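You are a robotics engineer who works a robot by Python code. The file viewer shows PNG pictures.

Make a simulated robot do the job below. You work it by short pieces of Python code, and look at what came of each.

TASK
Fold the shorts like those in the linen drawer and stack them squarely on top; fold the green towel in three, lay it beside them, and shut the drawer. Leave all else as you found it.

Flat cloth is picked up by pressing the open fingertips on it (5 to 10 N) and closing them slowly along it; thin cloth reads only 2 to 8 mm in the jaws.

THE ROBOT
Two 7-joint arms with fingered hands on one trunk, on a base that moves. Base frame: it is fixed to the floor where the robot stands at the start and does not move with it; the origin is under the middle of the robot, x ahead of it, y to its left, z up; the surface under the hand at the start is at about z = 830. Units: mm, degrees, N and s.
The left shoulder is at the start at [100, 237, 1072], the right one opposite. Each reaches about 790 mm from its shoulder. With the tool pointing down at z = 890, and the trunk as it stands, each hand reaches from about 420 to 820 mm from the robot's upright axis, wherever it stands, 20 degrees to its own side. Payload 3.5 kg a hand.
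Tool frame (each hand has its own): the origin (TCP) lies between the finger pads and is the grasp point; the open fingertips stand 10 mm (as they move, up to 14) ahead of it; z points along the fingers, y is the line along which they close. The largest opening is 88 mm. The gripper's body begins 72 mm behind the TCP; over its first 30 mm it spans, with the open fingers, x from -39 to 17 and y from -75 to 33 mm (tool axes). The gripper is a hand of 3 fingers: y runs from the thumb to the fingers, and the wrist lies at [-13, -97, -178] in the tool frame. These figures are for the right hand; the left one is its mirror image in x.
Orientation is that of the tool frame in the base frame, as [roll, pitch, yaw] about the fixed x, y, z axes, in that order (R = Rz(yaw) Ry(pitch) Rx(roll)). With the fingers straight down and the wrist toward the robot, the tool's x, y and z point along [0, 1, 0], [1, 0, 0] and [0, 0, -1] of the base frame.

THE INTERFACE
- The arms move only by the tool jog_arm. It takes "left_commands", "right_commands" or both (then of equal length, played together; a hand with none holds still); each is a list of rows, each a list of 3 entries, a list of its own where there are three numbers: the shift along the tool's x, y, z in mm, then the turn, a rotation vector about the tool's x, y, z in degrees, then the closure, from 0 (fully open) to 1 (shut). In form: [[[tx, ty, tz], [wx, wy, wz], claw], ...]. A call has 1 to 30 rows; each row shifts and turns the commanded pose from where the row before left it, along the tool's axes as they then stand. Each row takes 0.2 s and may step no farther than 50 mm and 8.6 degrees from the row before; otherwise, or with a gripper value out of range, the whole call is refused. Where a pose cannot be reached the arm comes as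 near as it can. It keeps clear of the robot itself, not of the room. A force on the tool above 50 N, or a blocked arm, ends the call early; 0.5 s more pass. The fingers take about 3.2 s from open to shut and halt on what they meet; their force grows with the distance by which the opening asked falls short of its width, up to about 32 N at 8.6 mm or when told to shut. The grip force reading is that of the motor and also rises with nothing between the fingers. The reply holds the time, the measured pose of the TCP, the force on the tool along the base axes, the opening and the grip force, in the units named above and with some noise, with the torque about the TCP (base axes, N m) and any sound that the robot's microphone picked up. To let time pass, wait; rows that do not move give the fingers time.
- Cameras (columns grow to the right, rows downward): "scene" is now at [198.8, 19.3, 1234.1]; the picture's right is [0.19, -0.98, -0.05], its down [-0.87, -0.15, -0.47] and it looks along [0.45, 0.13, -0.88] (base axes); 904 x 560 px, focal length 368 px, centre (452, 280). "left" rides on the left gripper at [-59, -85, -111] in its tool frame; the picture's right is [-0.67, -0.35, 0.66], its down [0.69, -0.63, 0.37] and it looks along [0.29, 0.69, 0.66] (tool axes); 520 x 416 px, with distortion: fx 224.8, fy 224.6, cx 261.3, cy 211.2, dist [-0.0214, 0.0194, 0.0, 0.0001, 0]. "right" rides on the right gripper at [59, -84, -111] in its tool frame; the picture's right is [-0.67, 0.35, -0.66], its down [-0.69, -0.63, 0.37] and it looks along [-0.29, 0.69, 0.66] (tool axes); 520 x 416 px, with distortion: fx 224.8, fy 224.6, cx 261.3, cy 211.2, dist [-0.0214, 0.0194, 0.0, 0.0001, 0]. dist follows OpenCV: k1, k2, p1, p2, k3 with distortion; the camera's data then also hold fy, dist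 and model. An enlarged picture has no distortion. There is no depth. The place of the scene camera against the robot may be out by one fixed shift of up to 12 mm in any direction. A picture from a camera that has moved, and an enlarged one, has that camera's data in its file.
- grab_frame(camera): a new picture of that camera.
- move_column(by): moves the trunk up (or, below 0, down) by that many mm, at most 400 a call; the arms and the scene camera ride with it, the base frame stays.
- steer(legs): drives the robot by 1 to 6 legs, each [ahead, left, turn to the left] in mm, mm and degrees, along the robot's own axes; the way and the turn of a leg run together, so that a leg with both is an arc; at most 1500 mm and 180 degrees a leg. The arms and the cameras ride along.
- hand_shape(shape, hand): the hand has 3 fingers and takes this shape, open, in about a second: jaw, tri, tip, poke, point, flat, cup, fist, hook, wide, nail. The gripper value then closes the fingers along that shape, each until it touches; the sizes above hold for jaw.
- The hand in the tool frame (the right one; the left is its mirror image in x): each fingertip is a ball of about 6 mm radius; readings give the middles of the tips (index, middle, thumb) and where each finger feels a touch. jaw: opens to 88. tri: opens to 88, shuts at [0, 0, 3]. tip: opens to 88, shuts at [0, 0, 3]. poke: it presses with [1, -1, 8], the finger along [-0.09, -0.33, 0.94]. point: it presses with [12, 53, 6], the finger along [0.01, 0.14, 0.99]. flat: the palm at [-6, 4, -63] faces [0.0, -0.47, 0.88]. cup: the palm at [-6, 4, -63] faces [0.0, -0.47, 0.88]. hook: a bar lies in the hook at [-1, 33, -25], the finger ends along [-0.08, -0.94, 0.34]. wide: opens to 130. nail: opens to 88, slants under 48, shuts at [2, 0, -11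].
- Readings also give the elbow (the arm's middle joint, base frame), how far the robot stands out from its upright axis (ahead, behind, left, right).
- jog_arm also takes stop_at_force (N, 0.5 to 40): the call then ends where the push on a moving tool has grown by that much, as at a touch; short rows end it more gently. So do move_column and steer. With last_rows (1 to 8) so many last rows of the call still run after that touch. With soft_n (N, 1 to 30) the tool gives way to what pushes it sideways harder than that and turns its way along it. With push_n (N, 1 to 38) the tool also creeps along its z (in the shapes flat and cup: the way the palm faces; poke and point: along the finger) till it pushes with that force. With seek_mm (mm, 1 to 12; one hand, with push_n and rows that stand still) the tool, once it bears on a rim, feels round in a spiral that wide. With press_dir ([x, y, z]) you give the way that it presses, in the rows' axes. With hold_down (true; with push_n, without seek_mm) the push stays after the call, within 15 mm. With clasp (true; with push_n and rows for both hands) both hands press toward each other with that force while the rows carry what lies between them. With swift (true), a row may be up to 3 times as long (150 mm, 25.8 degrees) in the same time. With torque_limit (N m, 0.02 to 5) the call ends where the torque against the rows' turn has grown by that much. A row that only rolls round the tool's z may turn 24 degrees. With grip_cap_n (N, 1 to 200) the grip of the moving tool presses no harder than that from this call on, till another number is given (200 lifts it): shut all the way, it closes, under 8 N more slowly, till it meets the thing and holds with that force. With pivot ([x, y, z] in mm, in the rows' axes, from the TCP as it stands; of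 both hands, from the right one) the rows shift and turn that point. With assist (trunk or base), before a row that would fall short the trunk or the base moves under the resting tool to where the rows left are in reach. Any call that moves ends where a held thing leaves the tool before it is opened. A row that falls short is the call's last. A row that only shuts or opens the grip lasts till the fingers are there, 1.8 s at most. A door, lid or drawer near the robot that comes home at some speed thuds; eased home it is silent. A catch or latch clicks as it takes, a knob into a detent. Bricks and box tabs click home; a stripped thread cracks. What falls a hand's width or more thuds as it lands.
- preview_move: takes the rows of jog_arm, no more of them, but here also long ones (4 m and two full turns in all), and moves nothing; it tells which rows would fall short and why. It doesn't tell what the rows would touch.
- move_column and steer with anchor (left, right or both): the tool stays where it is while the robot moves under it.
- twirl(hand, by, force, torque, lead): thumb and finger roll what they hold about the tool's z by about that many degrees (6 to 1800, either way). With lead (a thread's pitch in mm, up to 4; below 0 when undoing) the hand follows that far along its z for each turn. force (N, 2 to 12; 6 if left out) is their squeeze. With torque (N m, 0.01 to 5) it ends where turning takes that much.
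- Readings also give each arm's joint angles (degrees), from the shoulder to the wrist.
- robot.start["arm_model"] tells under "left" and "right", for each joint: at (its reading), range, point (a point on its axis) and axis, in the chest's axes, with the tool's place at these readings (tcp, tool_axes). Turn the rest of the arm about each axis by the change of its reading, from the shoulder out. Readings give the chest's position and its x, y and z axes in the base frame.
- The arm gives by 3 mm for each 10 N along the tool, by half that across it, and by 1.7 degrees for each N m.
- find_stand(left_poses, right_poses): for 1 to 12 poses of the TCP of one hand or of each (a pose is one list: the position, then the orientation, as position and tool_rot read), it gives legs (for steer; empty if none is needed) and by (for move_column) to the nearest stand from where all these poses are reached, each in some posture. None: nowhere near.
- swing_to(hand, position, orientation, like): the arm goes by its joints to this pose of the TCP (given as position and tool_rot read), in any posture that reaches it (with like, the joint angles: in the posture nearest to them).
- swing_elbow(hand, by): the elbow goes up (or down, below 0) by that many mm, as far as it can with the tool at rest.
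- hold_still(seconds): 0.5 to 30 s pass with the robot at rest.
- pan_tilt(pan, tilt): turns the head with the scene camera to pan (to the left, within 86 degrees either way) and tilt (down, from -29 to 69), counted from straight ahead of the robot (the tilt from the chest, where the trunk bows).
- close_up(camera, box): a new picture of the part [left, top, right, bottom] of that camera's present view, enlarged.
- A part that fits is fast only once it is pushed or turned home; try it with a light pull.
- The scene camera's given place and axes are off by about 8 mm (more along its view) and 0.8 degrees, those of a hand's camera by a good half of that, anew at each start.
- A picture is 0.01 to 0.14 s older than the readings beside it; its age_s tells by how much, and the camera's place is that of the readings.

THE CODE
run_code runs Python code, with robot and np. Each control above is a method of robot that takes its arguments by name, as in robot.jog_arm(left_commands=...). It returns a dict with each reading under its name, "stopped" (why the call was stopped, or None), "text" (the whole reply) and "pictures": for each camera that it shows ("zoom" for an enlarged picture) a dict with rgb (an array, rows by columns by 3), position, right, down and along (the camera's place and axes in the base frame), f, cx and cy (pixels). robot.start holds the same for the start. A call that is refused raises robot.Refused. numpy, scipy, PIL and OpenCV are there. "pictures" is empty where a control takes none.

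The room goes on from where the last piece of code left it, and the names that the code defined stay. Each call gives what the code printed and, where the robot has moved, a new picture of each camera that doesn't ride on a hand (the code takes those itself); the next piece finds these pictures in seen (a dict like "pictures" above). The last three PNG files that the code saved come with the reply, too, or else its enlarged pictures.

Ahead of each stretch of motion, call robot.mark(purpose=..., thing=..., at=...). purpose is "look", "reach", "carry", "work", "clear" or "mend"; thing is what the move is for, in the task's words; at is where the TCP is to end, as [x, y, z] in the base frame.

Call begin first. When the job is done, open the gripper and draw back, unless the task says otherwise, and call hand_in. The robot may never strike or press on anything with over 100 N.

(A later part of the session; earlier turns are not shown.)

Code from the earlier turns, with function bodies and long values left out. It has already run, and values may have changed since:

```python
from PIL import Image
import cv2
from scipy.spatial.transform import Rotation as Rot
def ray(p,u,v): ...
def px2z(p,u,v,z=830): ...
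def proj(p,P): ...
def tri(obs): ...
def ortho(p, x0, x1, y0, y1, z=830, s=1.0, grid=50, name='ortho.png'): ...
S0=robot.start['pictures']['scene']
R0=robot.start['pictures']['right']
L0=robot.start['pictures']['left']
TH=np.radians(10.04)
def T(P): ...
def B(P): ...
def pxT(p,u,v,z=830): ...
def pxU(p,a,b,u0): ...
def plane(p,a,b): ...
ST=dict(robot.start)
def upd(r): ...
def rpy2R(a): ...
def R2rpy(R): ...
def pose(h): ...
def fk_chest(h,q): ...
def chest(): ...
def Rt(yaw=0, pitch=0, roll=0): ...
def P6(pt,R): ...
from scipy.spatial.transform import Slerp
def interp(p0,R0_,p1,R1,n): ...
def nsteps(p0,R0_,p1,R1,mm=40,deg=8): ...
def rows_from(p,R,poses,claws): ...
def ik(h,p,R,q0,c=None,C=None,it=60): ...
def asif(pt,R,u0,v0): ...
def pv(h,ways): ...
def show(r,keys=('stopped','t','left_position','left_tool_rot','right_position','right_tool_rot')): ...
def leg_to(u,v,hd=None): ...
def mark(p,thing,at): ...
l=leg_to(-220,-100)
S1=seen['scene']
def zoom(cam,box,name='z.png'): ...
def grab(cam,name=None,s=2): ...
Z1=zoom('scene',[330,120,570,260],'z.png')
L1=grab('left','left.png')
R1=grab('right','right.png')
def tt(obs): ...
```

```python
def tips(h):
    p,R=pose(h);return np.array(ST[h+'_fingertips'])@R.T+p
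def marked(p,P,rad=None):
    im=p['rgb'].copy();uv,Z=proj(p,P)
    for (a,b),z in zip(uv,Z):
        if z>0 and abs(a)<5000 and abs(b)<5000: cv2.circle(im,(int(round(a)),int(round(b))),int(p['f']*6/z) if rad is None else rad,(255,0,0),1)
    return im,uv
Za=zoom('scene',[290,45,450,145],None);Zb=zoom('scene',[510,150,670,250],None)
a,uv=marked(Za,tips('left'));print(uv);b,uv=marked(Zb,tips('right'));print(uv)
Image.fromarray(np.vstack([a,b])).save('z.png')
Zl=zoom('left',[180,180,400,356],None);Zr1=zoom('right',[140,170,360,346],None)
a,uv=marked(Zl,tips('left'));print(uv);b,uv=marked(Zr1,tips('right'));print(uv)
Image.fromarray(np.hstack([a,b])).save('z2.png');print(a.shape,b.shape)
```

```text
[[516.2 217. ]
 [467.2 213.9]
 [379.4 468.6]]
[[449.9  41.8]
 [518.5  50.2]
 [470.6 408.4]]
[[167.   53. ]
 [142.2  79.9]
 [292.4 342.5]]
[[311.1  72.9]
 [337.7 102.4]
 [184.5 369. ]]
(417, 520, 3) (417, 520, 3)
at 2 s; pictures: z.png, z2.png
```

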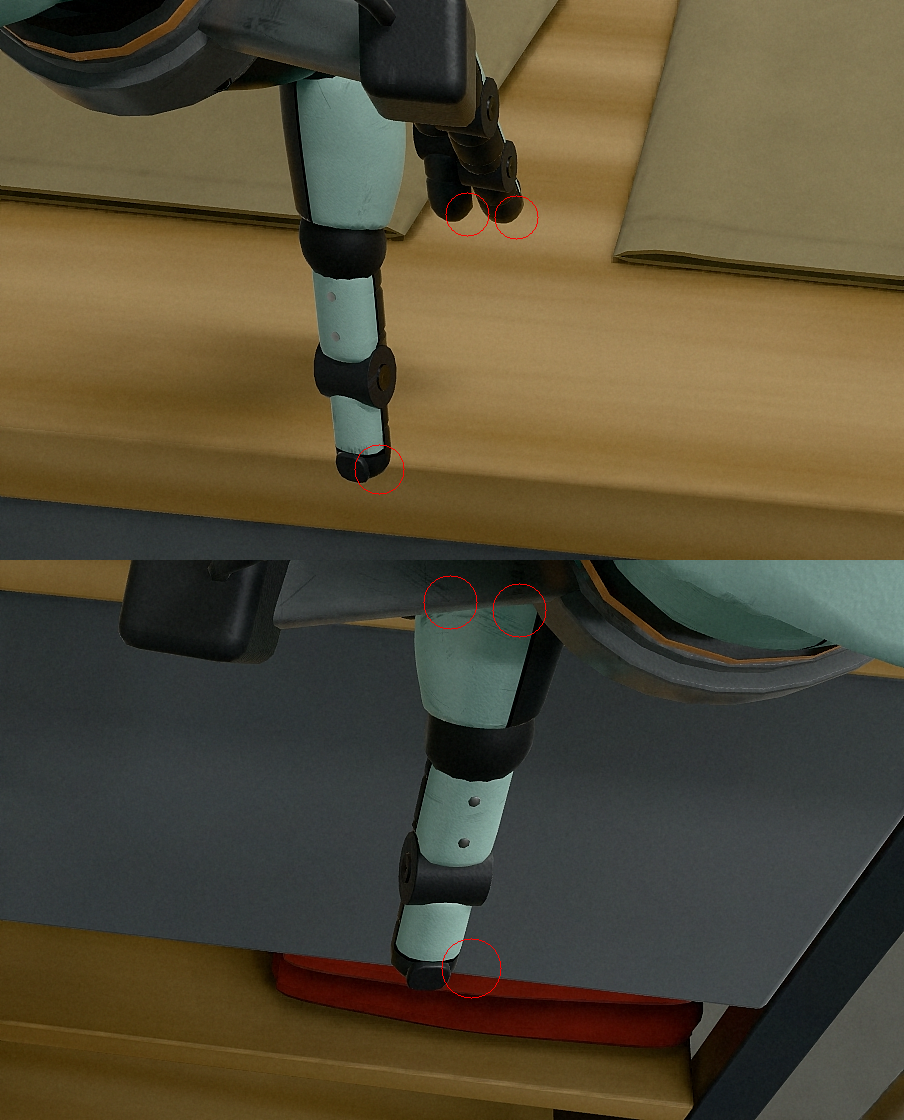

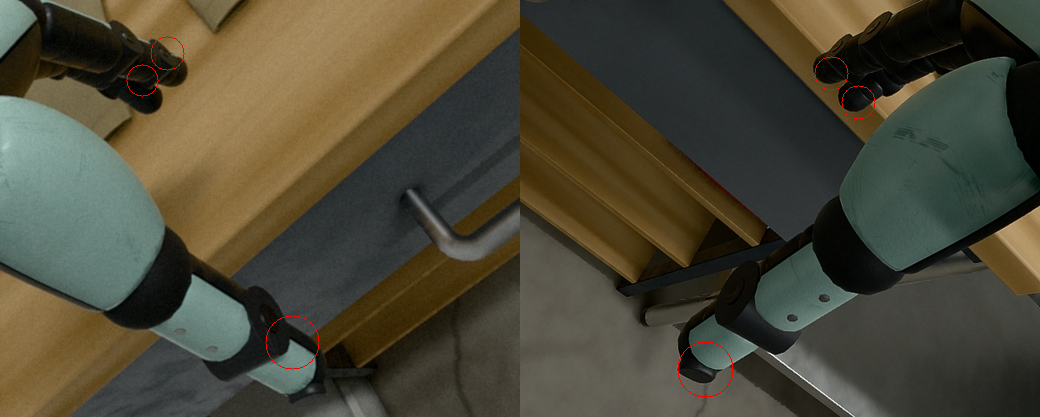

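```python
from scipy.optimize import least_squares
def corr(p,x):
    A=np.stack([p['right'],p['down'],p['along']],1).astype(float)
    u_,s_,vt=np.linalg.svd(A);A=u_@vt
    q=dict(p);q['position']=np.array(p['position'])+A@x[:3]
    A=A@Rot.from_rotvec(np.radians(x[3:6])).as_matrix()
    q['right'],q['down'],q['along']=A.T
    return q
tl,tr=tips('left'),tips('right')
KNOWN=[('s',Za,tl[0],501,201,1.0),('s',Za,tl[1],450,200,1.0),('s',Za,tl[2],365,452,1.5),('s',Zb,tr[2],423,398,1.5),
('l',Zl,tl[0],172,70,1.0),('l',Zl,tl[1],146,98,1.0),('l',Zl,tl[2],300,372,1.5),
('r',Zr1,tr[0],309,68,1.0),('r',Zr1,tr[1],335,96,1.0),('r',Zr1,tr[2],184,356,1.5)]
TIES={'pL':[('s',Z1,265,214),('l',Zl,408,196),('r',R1,98/2,98/2),('s',S0,380,289)],
'pR':[('s',Z1,627,253),('l',L1,972/2,311/2),('r',R1,329/2,313/2),('s',S0,495.5,288)],
'cL':[('s',Z1,253,276),('l',Zl,452,246),('r',R1,32/2,103/2)],
'h2':[('s',S0,568,202),('r',R0,218,236),('r',R1,544/2,280/2),('s',S1,565.5,105)],
'h1':[('s',S0,367,201.5),('l',Zl,216,33),('s',Za,614,261)],
'FR':[('s',S0,807,256),('r',R0,372,410),('r',R1,732/2,583/2),('s',S1,764,168)],
'wR':[('s',S0,483,11),('r',R0,255,28),('l',L0,256,75),('l',L1,484/2,70/2)]}
def bundle():
    names=list(TIES);X0=np.concatenate([tri([(p,a,b) for c,p,a,b in TIES[n]])[0] for n in names])
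    idx={'s':0,'l':6,'r':12}
    def res(x):
        o=[x[0:3]/8,x[3:6]/0.6,x[6:9]/3.5,x[9:12]/0.4,x[12:15]/3.5,x[15:18]/0.4]
        def e(c,p,X,a,b,s):
            q=corr(p,x[idx[c]:idx[c]+6]);uv,Z=proj(q,X);return (uv[0]-[a,b])*Z[0]/q['f']/s
        for c,p,X,a,b,s in KNOWN: o.append(e(c,p,X,a,b,s))
        for i,n in enumerate(names):
            for c,p,a,b in TIES[n]: o.append(e(c,p,x[18+3*i:21+3*i],a,b,2.0))
        return np.concatenate(o)
    s=least_squares(res,np.r_[np.zeros(18),X0],loss='soft_l1')
    print('cost',s.cost,len(s.fun),np.abs(s.fun).max())
    for i,n in enumerate(names): print(n,T(s.x[18+3*i:21+3*i]))
    return {'scene':s.x[0:6],'left':s.x[6:12],'right':s.x[12:18]}
CAL=bundle()
for k in CAL: print(k,np.round(CAL[k],2).tolist())
def cc(p,cam): return corr(p,CAL[cam])
s0,s1,l1,r1=cc(S0,'scene'),cc(S1,'scene'),cc(L1,'left'),cc(R1,'right')
print('edge',pxT(l1,1030/2,130/2),pxT(l1,430/2,665/2),pxT(r1,170/2,0),pxT(r1,530/2,385/2),pxT(s0,86,261),pxT(s0,807,256))
print('wall foot',pxT(s0,318,362,0),pxT(s0,296,540,0),pxT(s1,340,278,0),pxT(s1,245,556,0))
```

```text
cost 9.243940819540207 90 1.7192946656237635
pL [447.4 119.6 722.1]
pR [448.1 -61.6 722.6]
cL [412.  119.  721.8]
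h2 [ 527.6 -156.6  834.1]
h1 [537.7 127.9 824.3]
FR [ 444.2 -444.   825.9]
wR [1015.4  -47.8  831.4]
scene [4.06, 1.17, -7.73, -0.49, 0.3, -0.33]
left [-1.71, -6.02, 0.91, 0.03, 0.04, -0.0]
right [0.27, 2.26, -2.69, 0.12, 0.1, 0.19]
edge [440.1 -70.3 830. ] [438.6 271.5 830. ] [435.5  72.4 830. ] [ 431.1 -191.3  830. ] [435.5 497.4 830. ] [ 442.3 -441.   830. ]
wall foot [518.4 499.9   0. ] [ 12.1 464.8   0. ] [540.9 508.3   0. ] [-342.6  488.7    0. ]
at 2 s; pictures: none, as the robot has not moved
```

```python
from scipy.interpolate import CubicSpline,PchipInterpolator
from scipy.spatial.transform import RotationSpline
CL={'left':0.,'right':0.}
def curve(h,ways,start=None):
    # ways: list of (table point, R or None, claw or None); smooth curve through them
    p,R=pose(h) if start is None else start
    P=[p];Rs=[R];Cs=[CL[h]]
    for w in ways:
        P.append(B(w[0]));Rs.append(w[1] if len(w)>1 and w[1] is not None else Rs[-1]);Cs.append(w[2] if len(w)>2 and w[2] is not None else Cs[-1])
    return np.array(P),Rs,np.array(Cs)
def plan(left=None,right=None,mm=40,deg=7.5,n=None,ease=True,smooth=True):
    hs={h:curve(h,w) for h,w in(('left',left),('right',right)) if w}
    segs={}
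    for h,(P,Rs,Cs) in hs.items():
        segs[h]=np.array([max(np.linalg.norm(P[i+1]-P[i])/mm,np.degrees(Rot.from_matrix(Rs[i].T@Rs[i+1]).magnitude())/deg,1e-3) for i in range(len(P)-1)])
    if len(hs)==2 and len(segs['left'])==len(segs['right']):
        m=np.maximum(segs['left'],segs['right']);segs={'left':m,'right':m}
    tot=max(s.sum() for s in segs.values())
    N=n or max(1,int(np.ceil(tot*(1.15 if ease else 1)+(1 if ease else 0))))
    while True:
        w=np.ones(N)
        if ease and N>=4: w[0]=w[-1]=0.45
        if ease and N>=8: w[0]=w[-1]=0.35;w[1]=w[-2]=0.75
        t=np.cumsum(w)/w.sum();t[-1]=1;out={};poses={};ok=True
        for h,(P,Rs,Cs) in hs.items():
            k=np.r_[0,np.cumsum(segs[h])]/segs[h].sum();k[-1]=1
            pts=PchipInterpolator(k,P)(t) if smooth and len(P)>2 else np.stack([np.interp(t,k,P[:,i]) for i in range(3)],1)
            Q=Slerp(k,Rot.from_matrix(Rs))(t).as_matrix()
            cl=[Cs[min(len(Cs)-1,np.searchsorted(k,x-1e-9))] for x in t]
            poses[h]=list(zip(pts,Q))
            rows=rows_from(P[0],Rs[0],poses[h],cl);out[h+'_commands']=rows
            if max(np.linalg.norm(r[0]) for r in rows)>49.5 or max(np.linalg.norm(r[1]) for r in rows)>8.5: ok=False
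        if ok: return out,poses
        N+=1
def check(out):
    n=len(next(iter(out.values())))
    if n>30:
        # merge pairs of rows for the preview
        o2={}
        for k,rows in out.items():
            m=int(np.ceil(n/30));rr=[]
            for i in range(0,n,m):
                p=np.zeros(3);R=np.eye(3)
                for r in rows[i:i+m]: p=p+R@np.array(r[0]);R=R@Rot.from_rotvec(np.radians(r[1])).as_matrix()
                rr.append([p.tolist(),np.degrees(Rot.from_matrix(R).as_rotvec()).tolist(),r[2]])
            o2[k]=rr
        out=o2
    t=robot.preview_move(**out)['text']
    return '\n'.join(l for l in t.split('\n') if 'fingertips at' not in l)
def run(out,quiet=False,**kw):
    n=len(next(iter(out.values())));m=int(np.ceil(n/np.ceil(n/30)))
    for i in range(0,n,m):
        r=robot.jog_arm(**{k:v[i:i+m] for k,v in out.items()},**kw);upd(r)
        for k,v in out.items(): CL[k.split('_')[0]]=v[i:i+m][-1][2]
        if r['stopped']: break
    if not quiet or r['stopped']: show(r)
    return r
def go(left=None,right=None,dry=False,force=False,quiet=False,mm=40,deg=7.5,n=None,ease=True,smooth=True,**kw):
    out,poses=plan(left,right,mm,deg,n,ease,smooth)
    t=check(out)
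    if dry or 'short' in t: print(len(next(iter(out.values()))),'rows:',t)
    if dry: return None
    if 'short' in t and not force: raise RuntimeError('not in reach')
    return run(out,quiet,**kw)
Rh=Rt(0,30);zh=T(Rh[:,2]);bar=np.array([410,50,722.])
mark('reach','linen drawer handle',bar-45*zh)
go(left=[([360,90,860],Rt(0,15),0.62),(bar-95*zh,Rh,0.62),(bar-45*zh,Rh,0.62)],right=[([290,-400,960],Rt(0,10),0)],mm=25)
L2=grab('left');im,uv=marked(cc(L2,'left'),B([[410,v,722] for v in(-40,0,50,100)]));Image.fromarray(im).resize((1040,832)).save('left.png')
```

```text
stopped: None t 5.7
  left T [386.1  49.9 762.8] rot [150.   0. 100.] F [ 1.3 -1.4  0.9] gap 33.8 gf 0.1 q [ 45.6  45.1 -51.3 108.1   9.1 -76.   99.1] elb [ 55.  305.1 886. ]
  right T [ 288.6 -400.7  961.1] rot [170.   -0.1 100. ] F [ 0.8  0.2 -1.8] gap 87.8 gf 0.1 q [ 122.9  101.  -109.2  132.6 -139.8   60.5 -124.2] elb [ -41.8 -609.  1185. ]
  robot [-217.6  -95. ] 9.3 chest [-173.  -100.7 1073.8] 13.6 [-156.0, 299.0] [640.0, 250.0, 480.0, 580.0]
at 6 s; pictures: scene, left.png
```

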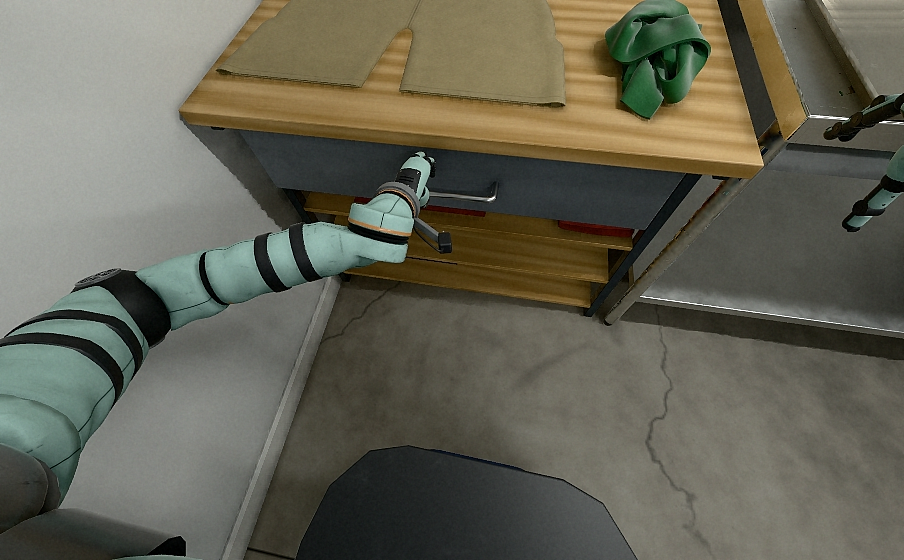

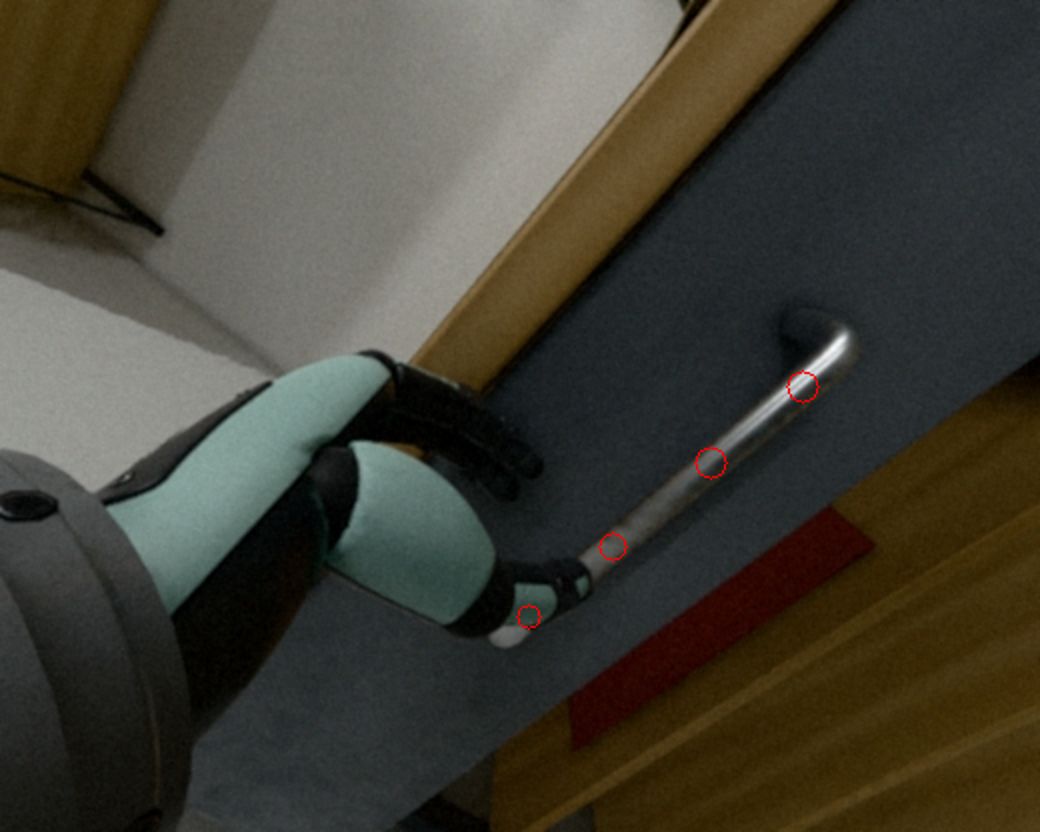

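```python
S2=cc(seen['scene'],'scene')
Zt0=cc(zoom('scene',[560,0,770,130],'z.png'),'scene')
mark('reach','linen drawer handle',bar+7*zh)
r=go(left=[(bar+7*zh,Rh,0.62)],mm=15,stop_at_force=12)
if not r['stopped']:
    r=run({'left_commands':[[[0,0,0],[0,0,0],1.0]]})
    print(ST['left_fingertips'])
```

```text
stopped: None t 8.4
  left T [412.7  49.4 716.4] rot [149.8   0.  100.1] F [-2.5  0.7  2. ] gap 33.6 gf 0.1 q [ 47.1  41.1 -54.8  95.2   1.1 -66.2 101.4] elb [ 63.7 285.3 877. ]
  right T [ 288.5 -400.8  961.1] rot [170.   -0.1  99.9] F [ 0.4  0.4 -1.2] gap 87.8 gf 0.1 q [ 122.8  100.9 -109.2  132.5 -139.8   60.4 -124.2] elb [ -40.8 -609.2 1186. ]
  robot [-217.6  -95. ] 9.3 chest [-173.5 -100.7 1073.9] 13.6 [-156.0, 299.0] [660.0, 250.0, 460.0, 580.0]
  >> left_touch: [-, [9.8, 38.2, -1.6], -]
stopped: None t 10.5
  left T [412.7  49.5 713.6] rot [150.1   0.  100. ] F [-2.9 -1.1 -0.2] gap 0.8 gf 31.4 q [ 47.1  41.  -54.9  95.    1.2 -66.  101.3] elb [ 62.7 285.4 877. ]
  right T [ 288.9 -400.7  960.9] rot [170.   -0.1  99.9] F [-0.3  1.1 -1.3] gap 87.8 gf 0.1 q [ 122.9  101.  -109.2  132.6 -139.8   60.5 -124.2] elb [ -41.8 -609.  1185. ]
  robot [-217.6  -95. ] 9.3 chest [-172.6 -100.6 1073.6] 13.7 [-156.0, 299.0] [650.0, 250.0, 460.0, 580.0]
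  >> left_mean force: [0.18, -0.41, 0.07]
  >> left_touch: [[-5.4, 5.3, -10.7], -, -]
  >> right_mean force: [-0.37, 0.98, -1.29]
[[-4.1, 1.1, 0.8], [9.6, -3.0, -0.1], [-0.2, -5.7, 1.2]]
at 10 s; pictures: scene, z.png
```

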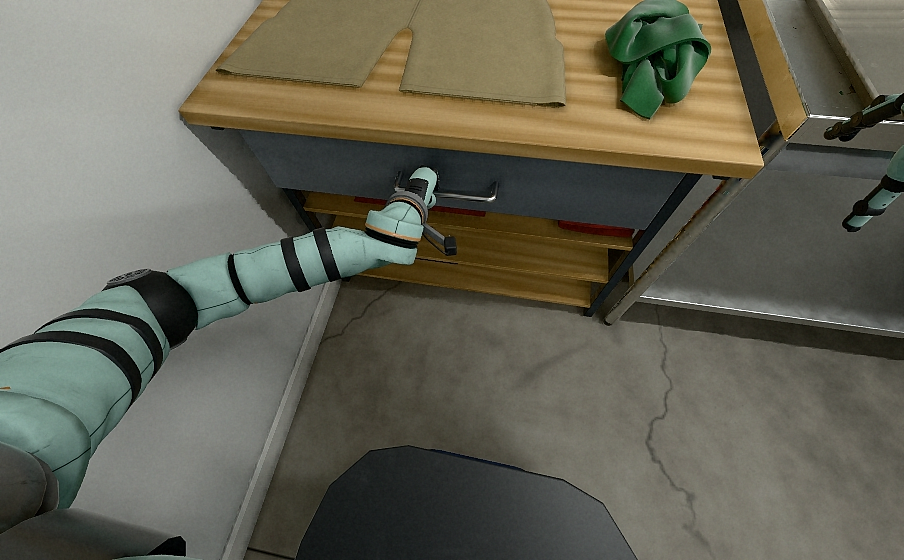

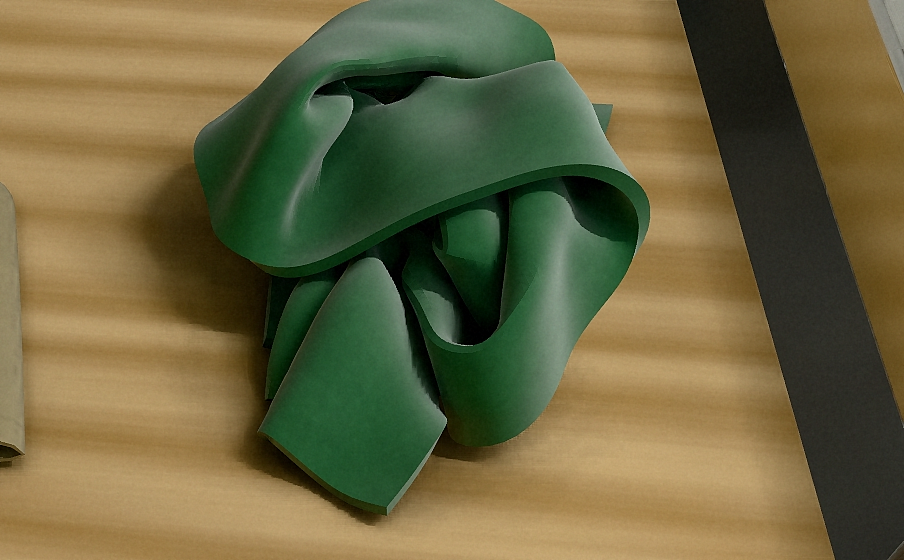

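```python
def here(h): return T(ST[h+'_position'])
p=here('left')
mark('work','linen drawer',p-[260,0,0])
r=go(left=[(p-[260,0,0],None,1.0)],mm=16,soft_n=8)
print(ST['left_fingertips'])
```

```text
stopped: None t 14.8
  left T [161.1  48.6 711.7] rot [150.2  -0.2 100.1] F [22.  -3.7 -2.8] gap 0.0 gf 31.9 q [  9.4  43.7 -57.1 134.2 -21.5 -87.3 104. ] elb [-122.6  328.4  829. ]
  right T [ 290.3 -401.4  959.9] rot [170.1  -0.1  99.9] F [-0.3  1.7 -0.4] gap 87.8 gf 0.0 q [ 122.9  101.2 -109.1  132.8 -139.8   60.6 -124.2] elb [ -43.  -609.8 1185. ]
  robot [-217.6  -95. ] 9.3 chest [-169.9 -101.2 1073.7] 13.8 [-156.0, 299.0] [570.0, 250.0, 500.0, 580.0]
  >> left_touch: [[-6.7, 10.2, -10.2], [9.2, 8.6, -9.1], [0.5, -0.3, -3.1]]
[[-5.2, 5.2, 1.5], [8.4, -1.0, 2.1], [0.0, -0.7, 1.0]]
at 15 s; pictures: scene
```

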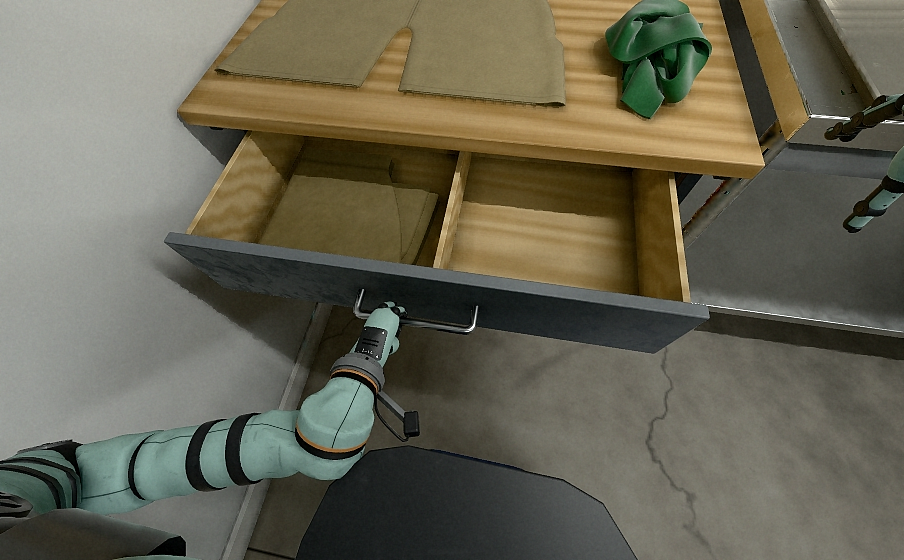

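```python
S3=cc(seen['scene'],'scene')
Zd=cc(zoom('scene',[230,125,480,280],'z.png'),'scene')
Zd2=cc(zoom('scene',[330,145,480,275],'z2.png'),'scene')
Zd3=cc(zoom('scene',[420,135,720,320],'z3.png'),'scene')
```

```text
at 15 s; pictures: z.png, z2.png, z3.png
```

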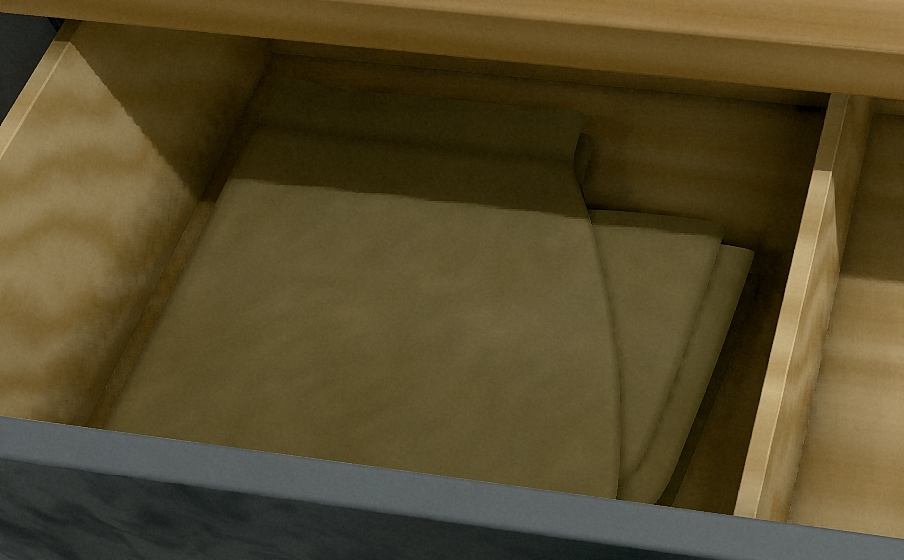

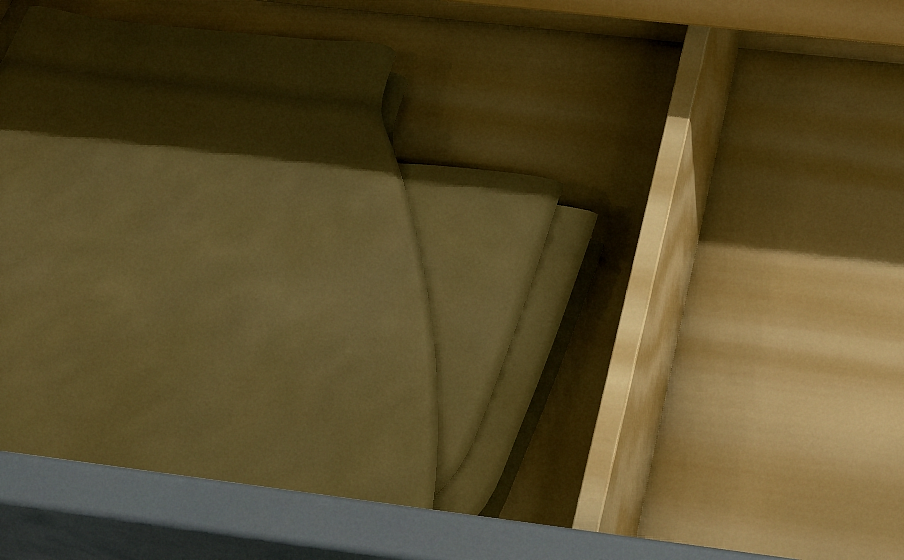

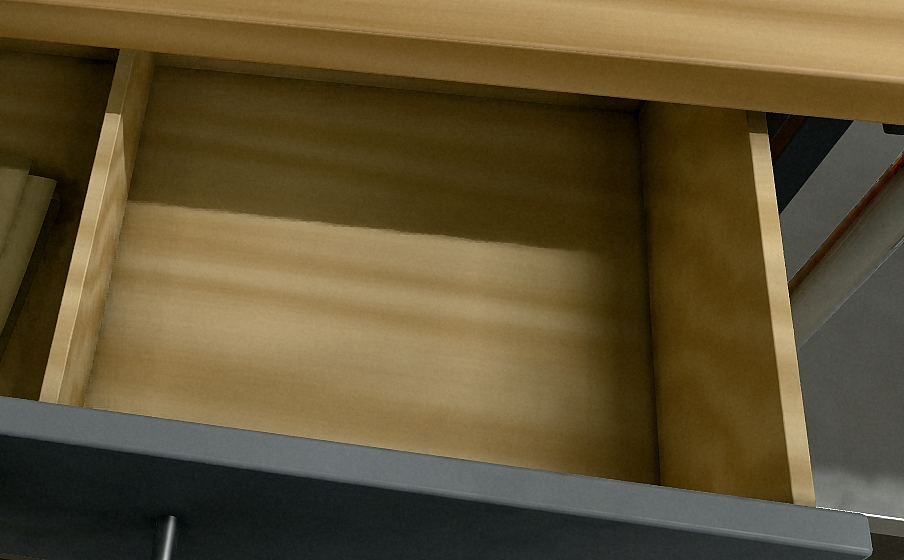

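```python
def orthoT(p,u0,u1,v0,v1,z=830,s=1.0,grid=50,name='ortho.png',gain=1.0,gamma=1.0):
    q=dict(p)
    for k in('position','right','down','along'): q[k]=T(p[k])
    if gain!=1 or gamma!=1: q['rgb']=np.clip(255*(p['rgb']/255.*gain)**gamma,0,255).astype(np.uint8)
    return ortho(q,u0,u1,v0,v1,z,s,grid,name)
print('table corners',pxT(S2,180,112),pxT(S3,178,111),pxT(S2,764,168),pxT(S3,764,168))
uf=448-249
print('front top',pxU(S3,165,243,uf),pxU(S3,710,318,uf),'front bottom',pxU(S3,655,352,uf))
for z in(780,790,800): print(z,'front inner top',pxT(Zd3,400,447,z),'right wall in',pxT(Zd3,750,135,z),pxT(Zd3,790,500,z),'div',pxT(Zd3,122,115,z),pxT(Zd3,56,402,z),pxT(Zd3,106,113,z),'left wall',pxT(Zd,70,42,z))
for z in(650,660,670): print(z,'floor: right',pxT(Zd3,638,112,z),pxT(Zd3,660,485,z),'div',pxT(Zd3,155,68,z),pxT(Zd3,85,405,z),'left',pxT(Zd,272,55,z),pxT(Zd,88,425,z))
orthoT(Zd,180,600,0,480,z=680,s=2,gain=1.6,gamma=0.8);
```

```text
table corners [429.8 491.8 830. ] [432.1 494.  830. ] [ 435.9 -441.   830. ] [ 435.7 -439.6  830. ]
front top [199.  415.3 786.9] [ 199.  -352.5  805.3] front bottom [ 199.  -350.8  658.7]
780 front inner top [ 229.9 -165.8  780. ] right wall in [ 445.2 -334.6  780. ] [ 231.5 -335.5  780. ] div [410.7  -4.  780. ] [227.5  -4.4 780. ] [410.8   5.  780. ] left wall [440.6 392.6 780. ]
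790 front inner top [ 224.5 -164.1  790. ] right wall in [ 435.1 -329.2  790. ] [ 226.  -330.1  790. ] div [401.3  -5.9 790. ] [222.1  -6.3 790. ] [401.5   2.9 790. ] left wall [430.6 382.1 790. ]
800 front inner top [ 219.1 -162.5  800. ] right wall in [ 425.  -323.9  800. ] [ 220.6 -324.8  800. ] div [392.   -7.7 800. ] [216.8  -8.2 800. ] [392.1   0.9 800. ] left wall [420.6 371.6 800. ]
650 floor: right [ 586.7 -331.2  650. ] [ 300.  -334.2  650. ] div [580.1   4.5 650. ] [298.1   1.8 650. ] left [577.9 391.6 650. ] [294.5 388.6 650. ]
660 floor: right [ 576.5 -327.1  660. ] [ 294.6 -330.   660. ] div [569.9   2.9 660. ] [292.7   0.2 660. ] left [567.8 383.5 660. ] [289.2 380.5 660. ]
670 floor: right [ 566.2 -323.   670. ] [ 289.2 -325.9  670. ] div [559.8   1.3 670. ] [287.3  -1.3 670. ] left [557.7 375.3 670. ] [283.9 372.4 670. ]
at 15 s; pictures: ortho.png
```

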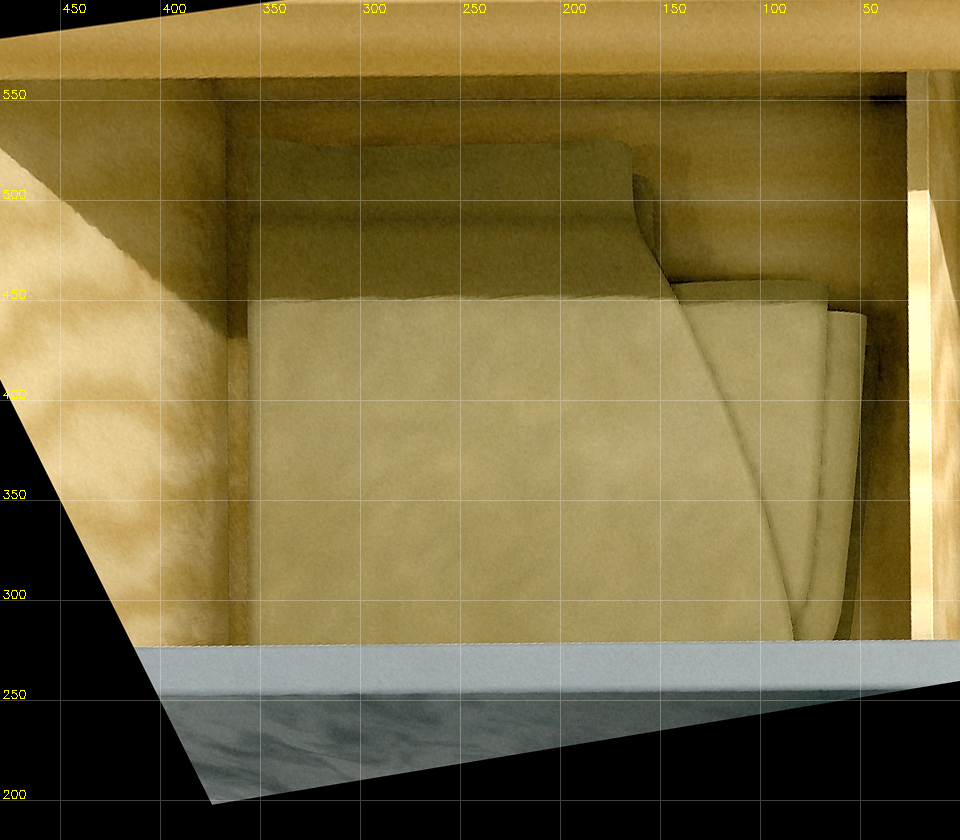

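```python
print(r['text'])
p=here('left')
go(left=[(p-[50,0,0],None,1.0)],dry=True)
go(left=[(p-[90,0,0],None,1.0)],dry=True)
mark('work','linen drawer',p-[45,0,0])
r=go(left=[(p-[45,0,0],None,1.0)],mm=6,stop_at_force=12)
```

```text
t: 14.8
left_position: [150.2, 75.9, 711.7]
left_tool_rot: [150.2, -0.2, 100.1]
left_wrist_force: [22.3, 0.2, -2.8]
left_ft_torque: [-0.1, 0.21, -0.37]
left_finger_gap: 0.0
left_gripper_force: 31.9
left_shape: jaw
left_fingertips: [[-5.2, 5.2, 1.5], [8.4, -1.0, 2.1], [0.0, -0.7, 1.0]]
left_touch: [[-6.7, 10.2, -10.2], [9.2, 8.6, -9.1], [0.5, -0.3, -3.1]]
left_joint angles: [9.4, 43.7, -57.1, 134.2, -21.5, -87.3, 104.0]
left_elbow: [-178.0, 302.0, 829.0]
right_position: [355.8, -344.6, 959.9]
right_tool_rot: [170.1, -0.1, 99.9]
right_wrist_force: [-0.6, 1.6, -0.4]
right_ft_torque: [-0.15, -0.22, -0.49]
right_finger_gap: 87.8
right_gripper_force: 0.0
right_shape: jaw
right_fingertips: [[5.5, 49.7, 2.1], [-9.0, 49.5, 2.3], [-0.4, -50.3, 0.7]]
right_joint angles: [122.9, 101.2, -109.1, 132.8, -139.8, 60.6, -124.2]
right_elbow: [64.0, -608.0, 1185.0]
left joints allow a turn about the tool's z of: [150.0, -70.0]
trunk travel left (down, up): [-156.0, 299.0]
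robot x, y, heading: [-197.7, -131.5, 9.3]
stands out: [570.0, 250.0, 500.0, 580.0]
chest position: [-149.7, -129.3, 1073.7]
chest axes: [[0.9582, 0.1576, -0.2388], [-0.162, 0.9868, 0.001], [0.2358, 0.0377, 0.9711]]
head pan, tilt: [11.5, 48.6]
3 rows: every row is in reach
4 rows: every row is in reach
stopped: None t 17.2
  left T [115.8  48.3 711.6] rot [150.2  -0.2 100.2] F [22.  -5.1 -3. ] gap 0.0 gf 31.8 q [  3.5  44.5 -61.6 137.3 -29.2 -89.2 106.2] elb [-154.3  333.   833. ]
  right T [ 290.3 -401.2  959.9] rot [170.1  -0.1  99.9] F [ 0.3 -0.1 -0.5] gap 87.8 gf 0.2 q [ 123.   101.2 -109.1  132.8 -139.8   60.6 -124.3] elb [ -41.8 -609.1 1185. ]
  robot [-217.6  -95. ] 9.3 chest [-170.  -101.1 1073.4] 13.8 [-156.0, 299.0] [570.0, 250.0, 500.0, 580.0]
  >> left_touch: [[-6.1, 9.8, -10.8], [9.7, 8.8, -9.0], [-0.1, 0.0, -3.8]]
at 17 s; pictures: scene
```

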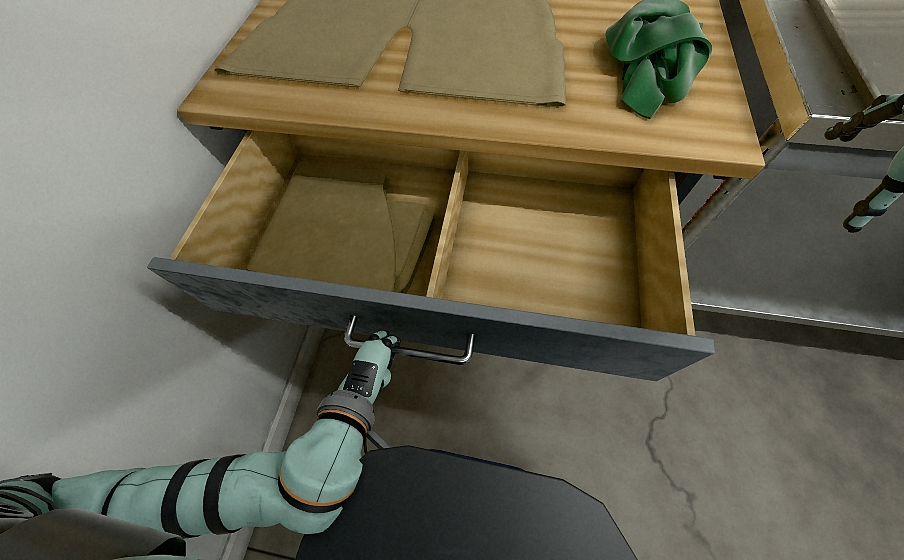

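```python
p=here('left')
for d in(45,60,80): go(left=[(p-[d,0,0],None,1.0)],dry=True)
mark('work','linen drawer',p-[55,0,0])
r=go(left=[(p-[55,0,0],None,1.0)],mm=5,stop_at_force=10)
S4=cc(robot.grab_frame(camera='scene')['pictures']['scene'],'scene')
Zd=cc(zoom('scene',[200,140,480,330],'z.png'),'scene')
```

```text
3 rows: every row is in reach
3 rows: every row is in reach
4 rows: every row is in reach
stopped: None t 20.4
  left T [ 60.9  47.8 711.4] rot [150.1  -0.2 100.1] F [23.4 -6.6  0.3] gap 0.0 gf 32.3 q [ -3.4  45.6 -68.  139.  -39.9 -90.9 110. ] elb [-192.3  336.7  844. ]
  right T [ 290.1 -401.5  959.9] rot [170.1  -0.1  99.9] F [ 0.1  0.5 -0.5] gap 87.8 gf 0.1 q [ 122.9  101.2 -109.1  132.7 -139.8   60.6 -124.3] elb [ -41.8 -609.1 1185. ]
  robot [-217.6  -95. ] 9.3 chest [-170.5 -101.4 1073.5] 13.8 [-156.0, 299.0] [570.0, 250.0, 510.0, 580.0]
  >> left_touch: [[-6.4, 10.2, -11.2], [9.3, 9.7, -9.1], [0.4, 0.8, -4.1]]
at 20 s; pictures: scene, z.png
```

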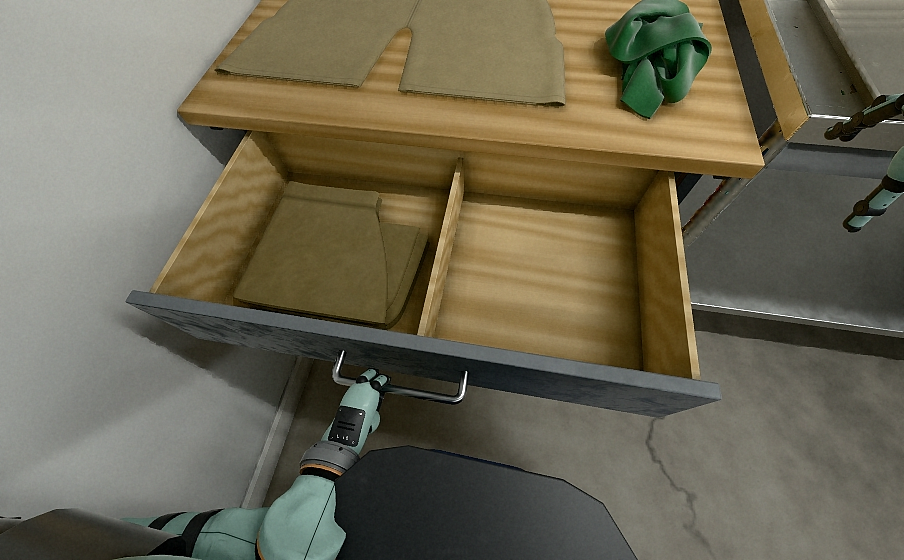

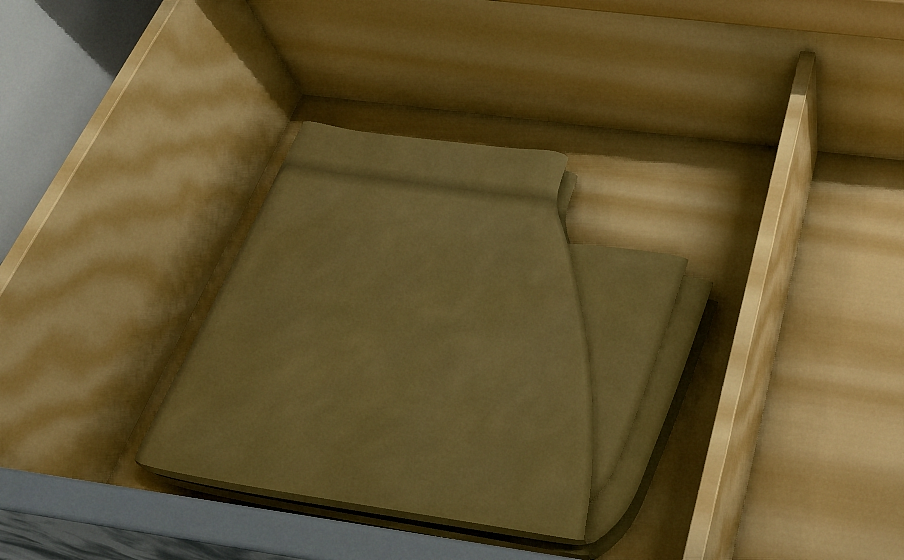

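```python
Ze=cc(zoom('scene',[340,200,460,340],None),'scene')
Image.fromarray(np.clip(255*(Ze['rgb']/255*1.7)**0.8,0,255).astype(np.uint8)).save('z.png')
Zf=cc(zoom('scene',[220,260,360,335],None),'scene')
Image.fromarray(np.clip(255*(Zf['rgb']/255*1.7)**0.8,0,255).astype(np.uint8)).save('z2.png')
def shifted(p,d):
    q=dict(p);q['position']=np.array(p['position'])+B(d);return q
Zd2s=shifted(Zd2,[-100.2,0,0])
print('waist R');tt([(Zd,568,154),(Zd2s,393,46)])
print('hem1');tt([(Zd,688,258),(Zd2s,561,180)])
print('hem2');tt([(Zd,711,282),(Zd2s,598,213)])
print('floor corner');tt([(Zd,814,152),(Zd2s,738,49)])
print('divider top',pxT(Zd,808,52,780),pxT(Zd,808,52,770))
orthoT(Zd,100,500,0,440,z=680,s=2,gain=1.6,gamma=0.8);
```

```text
waist R
[436.1 168.8 672.9] [1. 1.]
hem1
[364.6  68.3 673.1] [1. 1.]
hem2
[350.8  49.3 670. ] [0.2 0.2]
floor corner
[479.9   5.3 652.3] [0.7 0.7]
divider top [444.    1.3 780. ] [454.1   3.2 770. ]
at 20 s; pictures: z.png, z2.png, ortho.png
```

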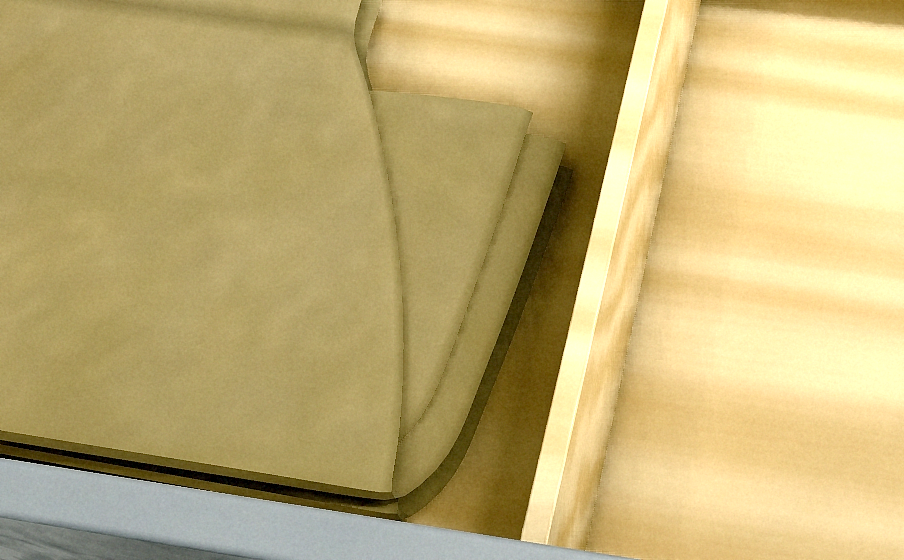

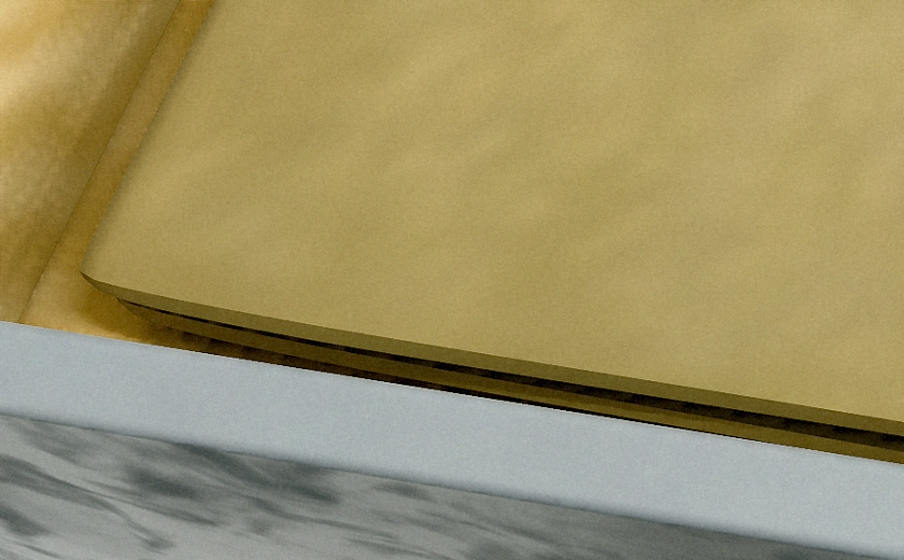

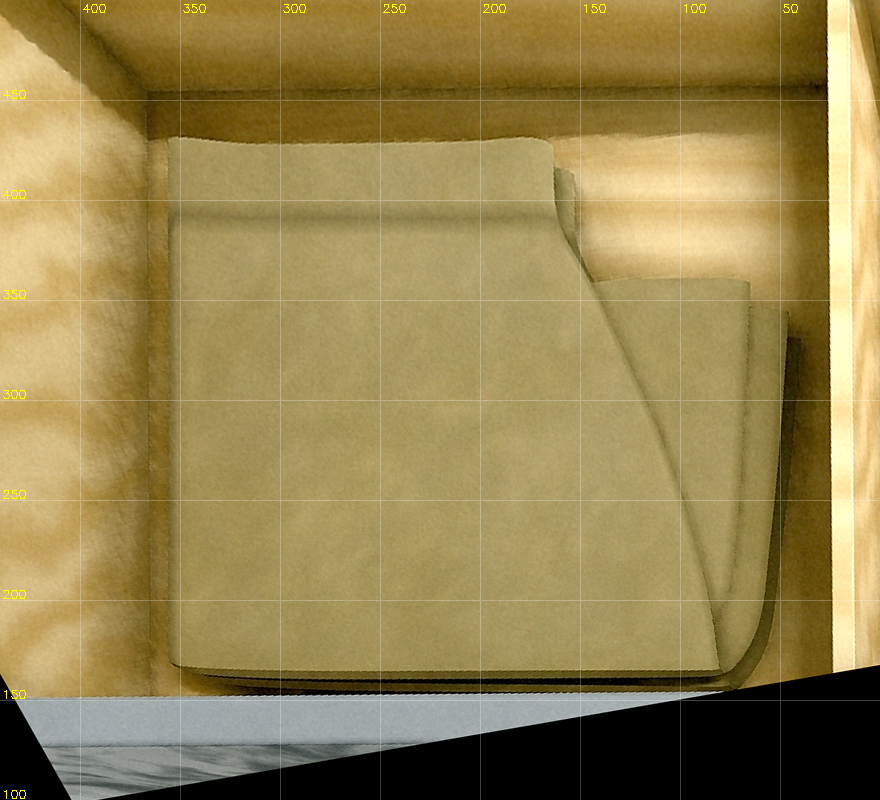

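```python
REF=dict(S4=S4,Zd=Zd,Zd2=Zd2,open=352.0)
p=here('left')
mark('work','linen drawer',[400,p[1],p[2]])
r=go(left=[([402,49.5,713],Rh,1.0)],mm=18,soft_n=8)
print(ST['left_fingertips'])
```

```text
stopped: None t 25.4
  left T [390.3  49.9 711.6] rot [142.1   0.5  99. ] F [-20.4  -0.4 -10.2] gap 0.0 gf 31.7 q [ 34.3  35.2 -44.7  97.4 -18.5 -58.8  97.5] elb [  9.2 275.6 831. ]
  right T [ 288.2 -400.4  961.5] rot [170.    0.   99.9] F [ 0.4 -0.4  1. ] gap 87.8 gf 0.1 q [ 122.8  100.8 -109.2  132.3 -139.7   60.4 -124.2] elb [ -40.8 -609.2 1184.9]
  robot [-217.6  -95. ] 9.3 chest [-174.5 -100.2 1073.6] 13.6 [-156.0, 299.0] [620.0, 250.0, 450.0, 580.0]
  >> left_touch: [-, -, [-0.1, -8.1, -16.7]]
[[-5.2, -1.1, 0.5], [9.8, -6.1, 0.2], [-0.2, -3.2, 0.2]]
at 25 s; pictures: scene
```

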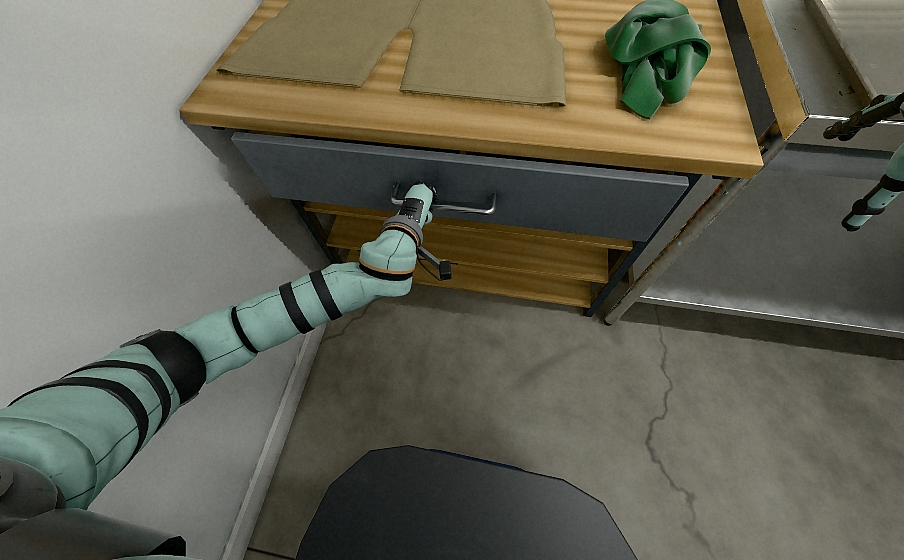

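```python
p,R=pose('left');p=T(p);z_=T(R[:,2])
mark('clear','linen drawer handle',[400,200,920])
r=run({'left_commands':[[[0,0,0],[0,0,0],0.6]]},quiet=True)
print(ST['left_finger_gap'],ST['left_wrist_force'],ST['left_fingertips'])
p=here('left')
r=go(left=[(p-45*z_,R,0.6),([335,100,830],Rt(0,20),0.45),([380,200,930],Rt(0,0),0.45)],mm=30)
mark('look','shorts',[380,200,930])
show(robot.pan_tilt(pan=5,tilt=30))
```

```text
39.1 [-3.5, -0.6, 0.4] [[-3.9, 24.5, 2.3], [9.3, 22.3, 1.9], [1.2, -25.8, 1.6]]
stopped: None t 31.4
  left T [388.  200.4 936.9] rot [-179.8    0.3   99.9] F [ 1.  -0.8 -0.9] gap 48.7 gf 0.0 q [  56.9   61.5  -17.5  102.1   87.4 -106.3   68.7] elb [ 73.7 358.7 991. ]
  right T [ 288.7 -400.4  961. ] rot [170.    0.   99.9] F [-0.1  0.4  0.4] gap 87.8 gf 0.1 q [ 122.9  101.1 -109.1  132.6 -139.8   60.5 -124.3] elb [ -41.8 -609.  1185. ]
  robot [-217.6  -95. ] 9.3 chest [-172.5 -100.3 1073.5] 13.7 [-156.0, 299.0] [660.0, 250.0, 540.0, 580.0]
stopped: None t 32.6
  left T [387.9 200.2 936.7] rot [-180.     0.3   99.9] F [ 1.1 -0.9 -0.9] gap 48.7 gf 0.0 q [  56.8   61.5  -17.5  102.2   87.2 -106.2   68.7] elb [ 73.7 358.7 991. ]
  right T [ 288.7 -400.4  961.1] rot [170.    0.   99.9] F [-0.2  0.3  0.4] gap 87.8 gf 0.0 q [ 122.9  101.1 -109.1  132.6 -139.7   60.5 -124.3] elb [ -41.8 -609.  1185. ]
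  robot [-217.6  -95. ] 9.3 chest [-172.6 -100.2 1073.5] 13.7 [-156.0, 299.0] [660.0, 250.0, 540.0, 580.0]
at 33 s; pictures: scene
```

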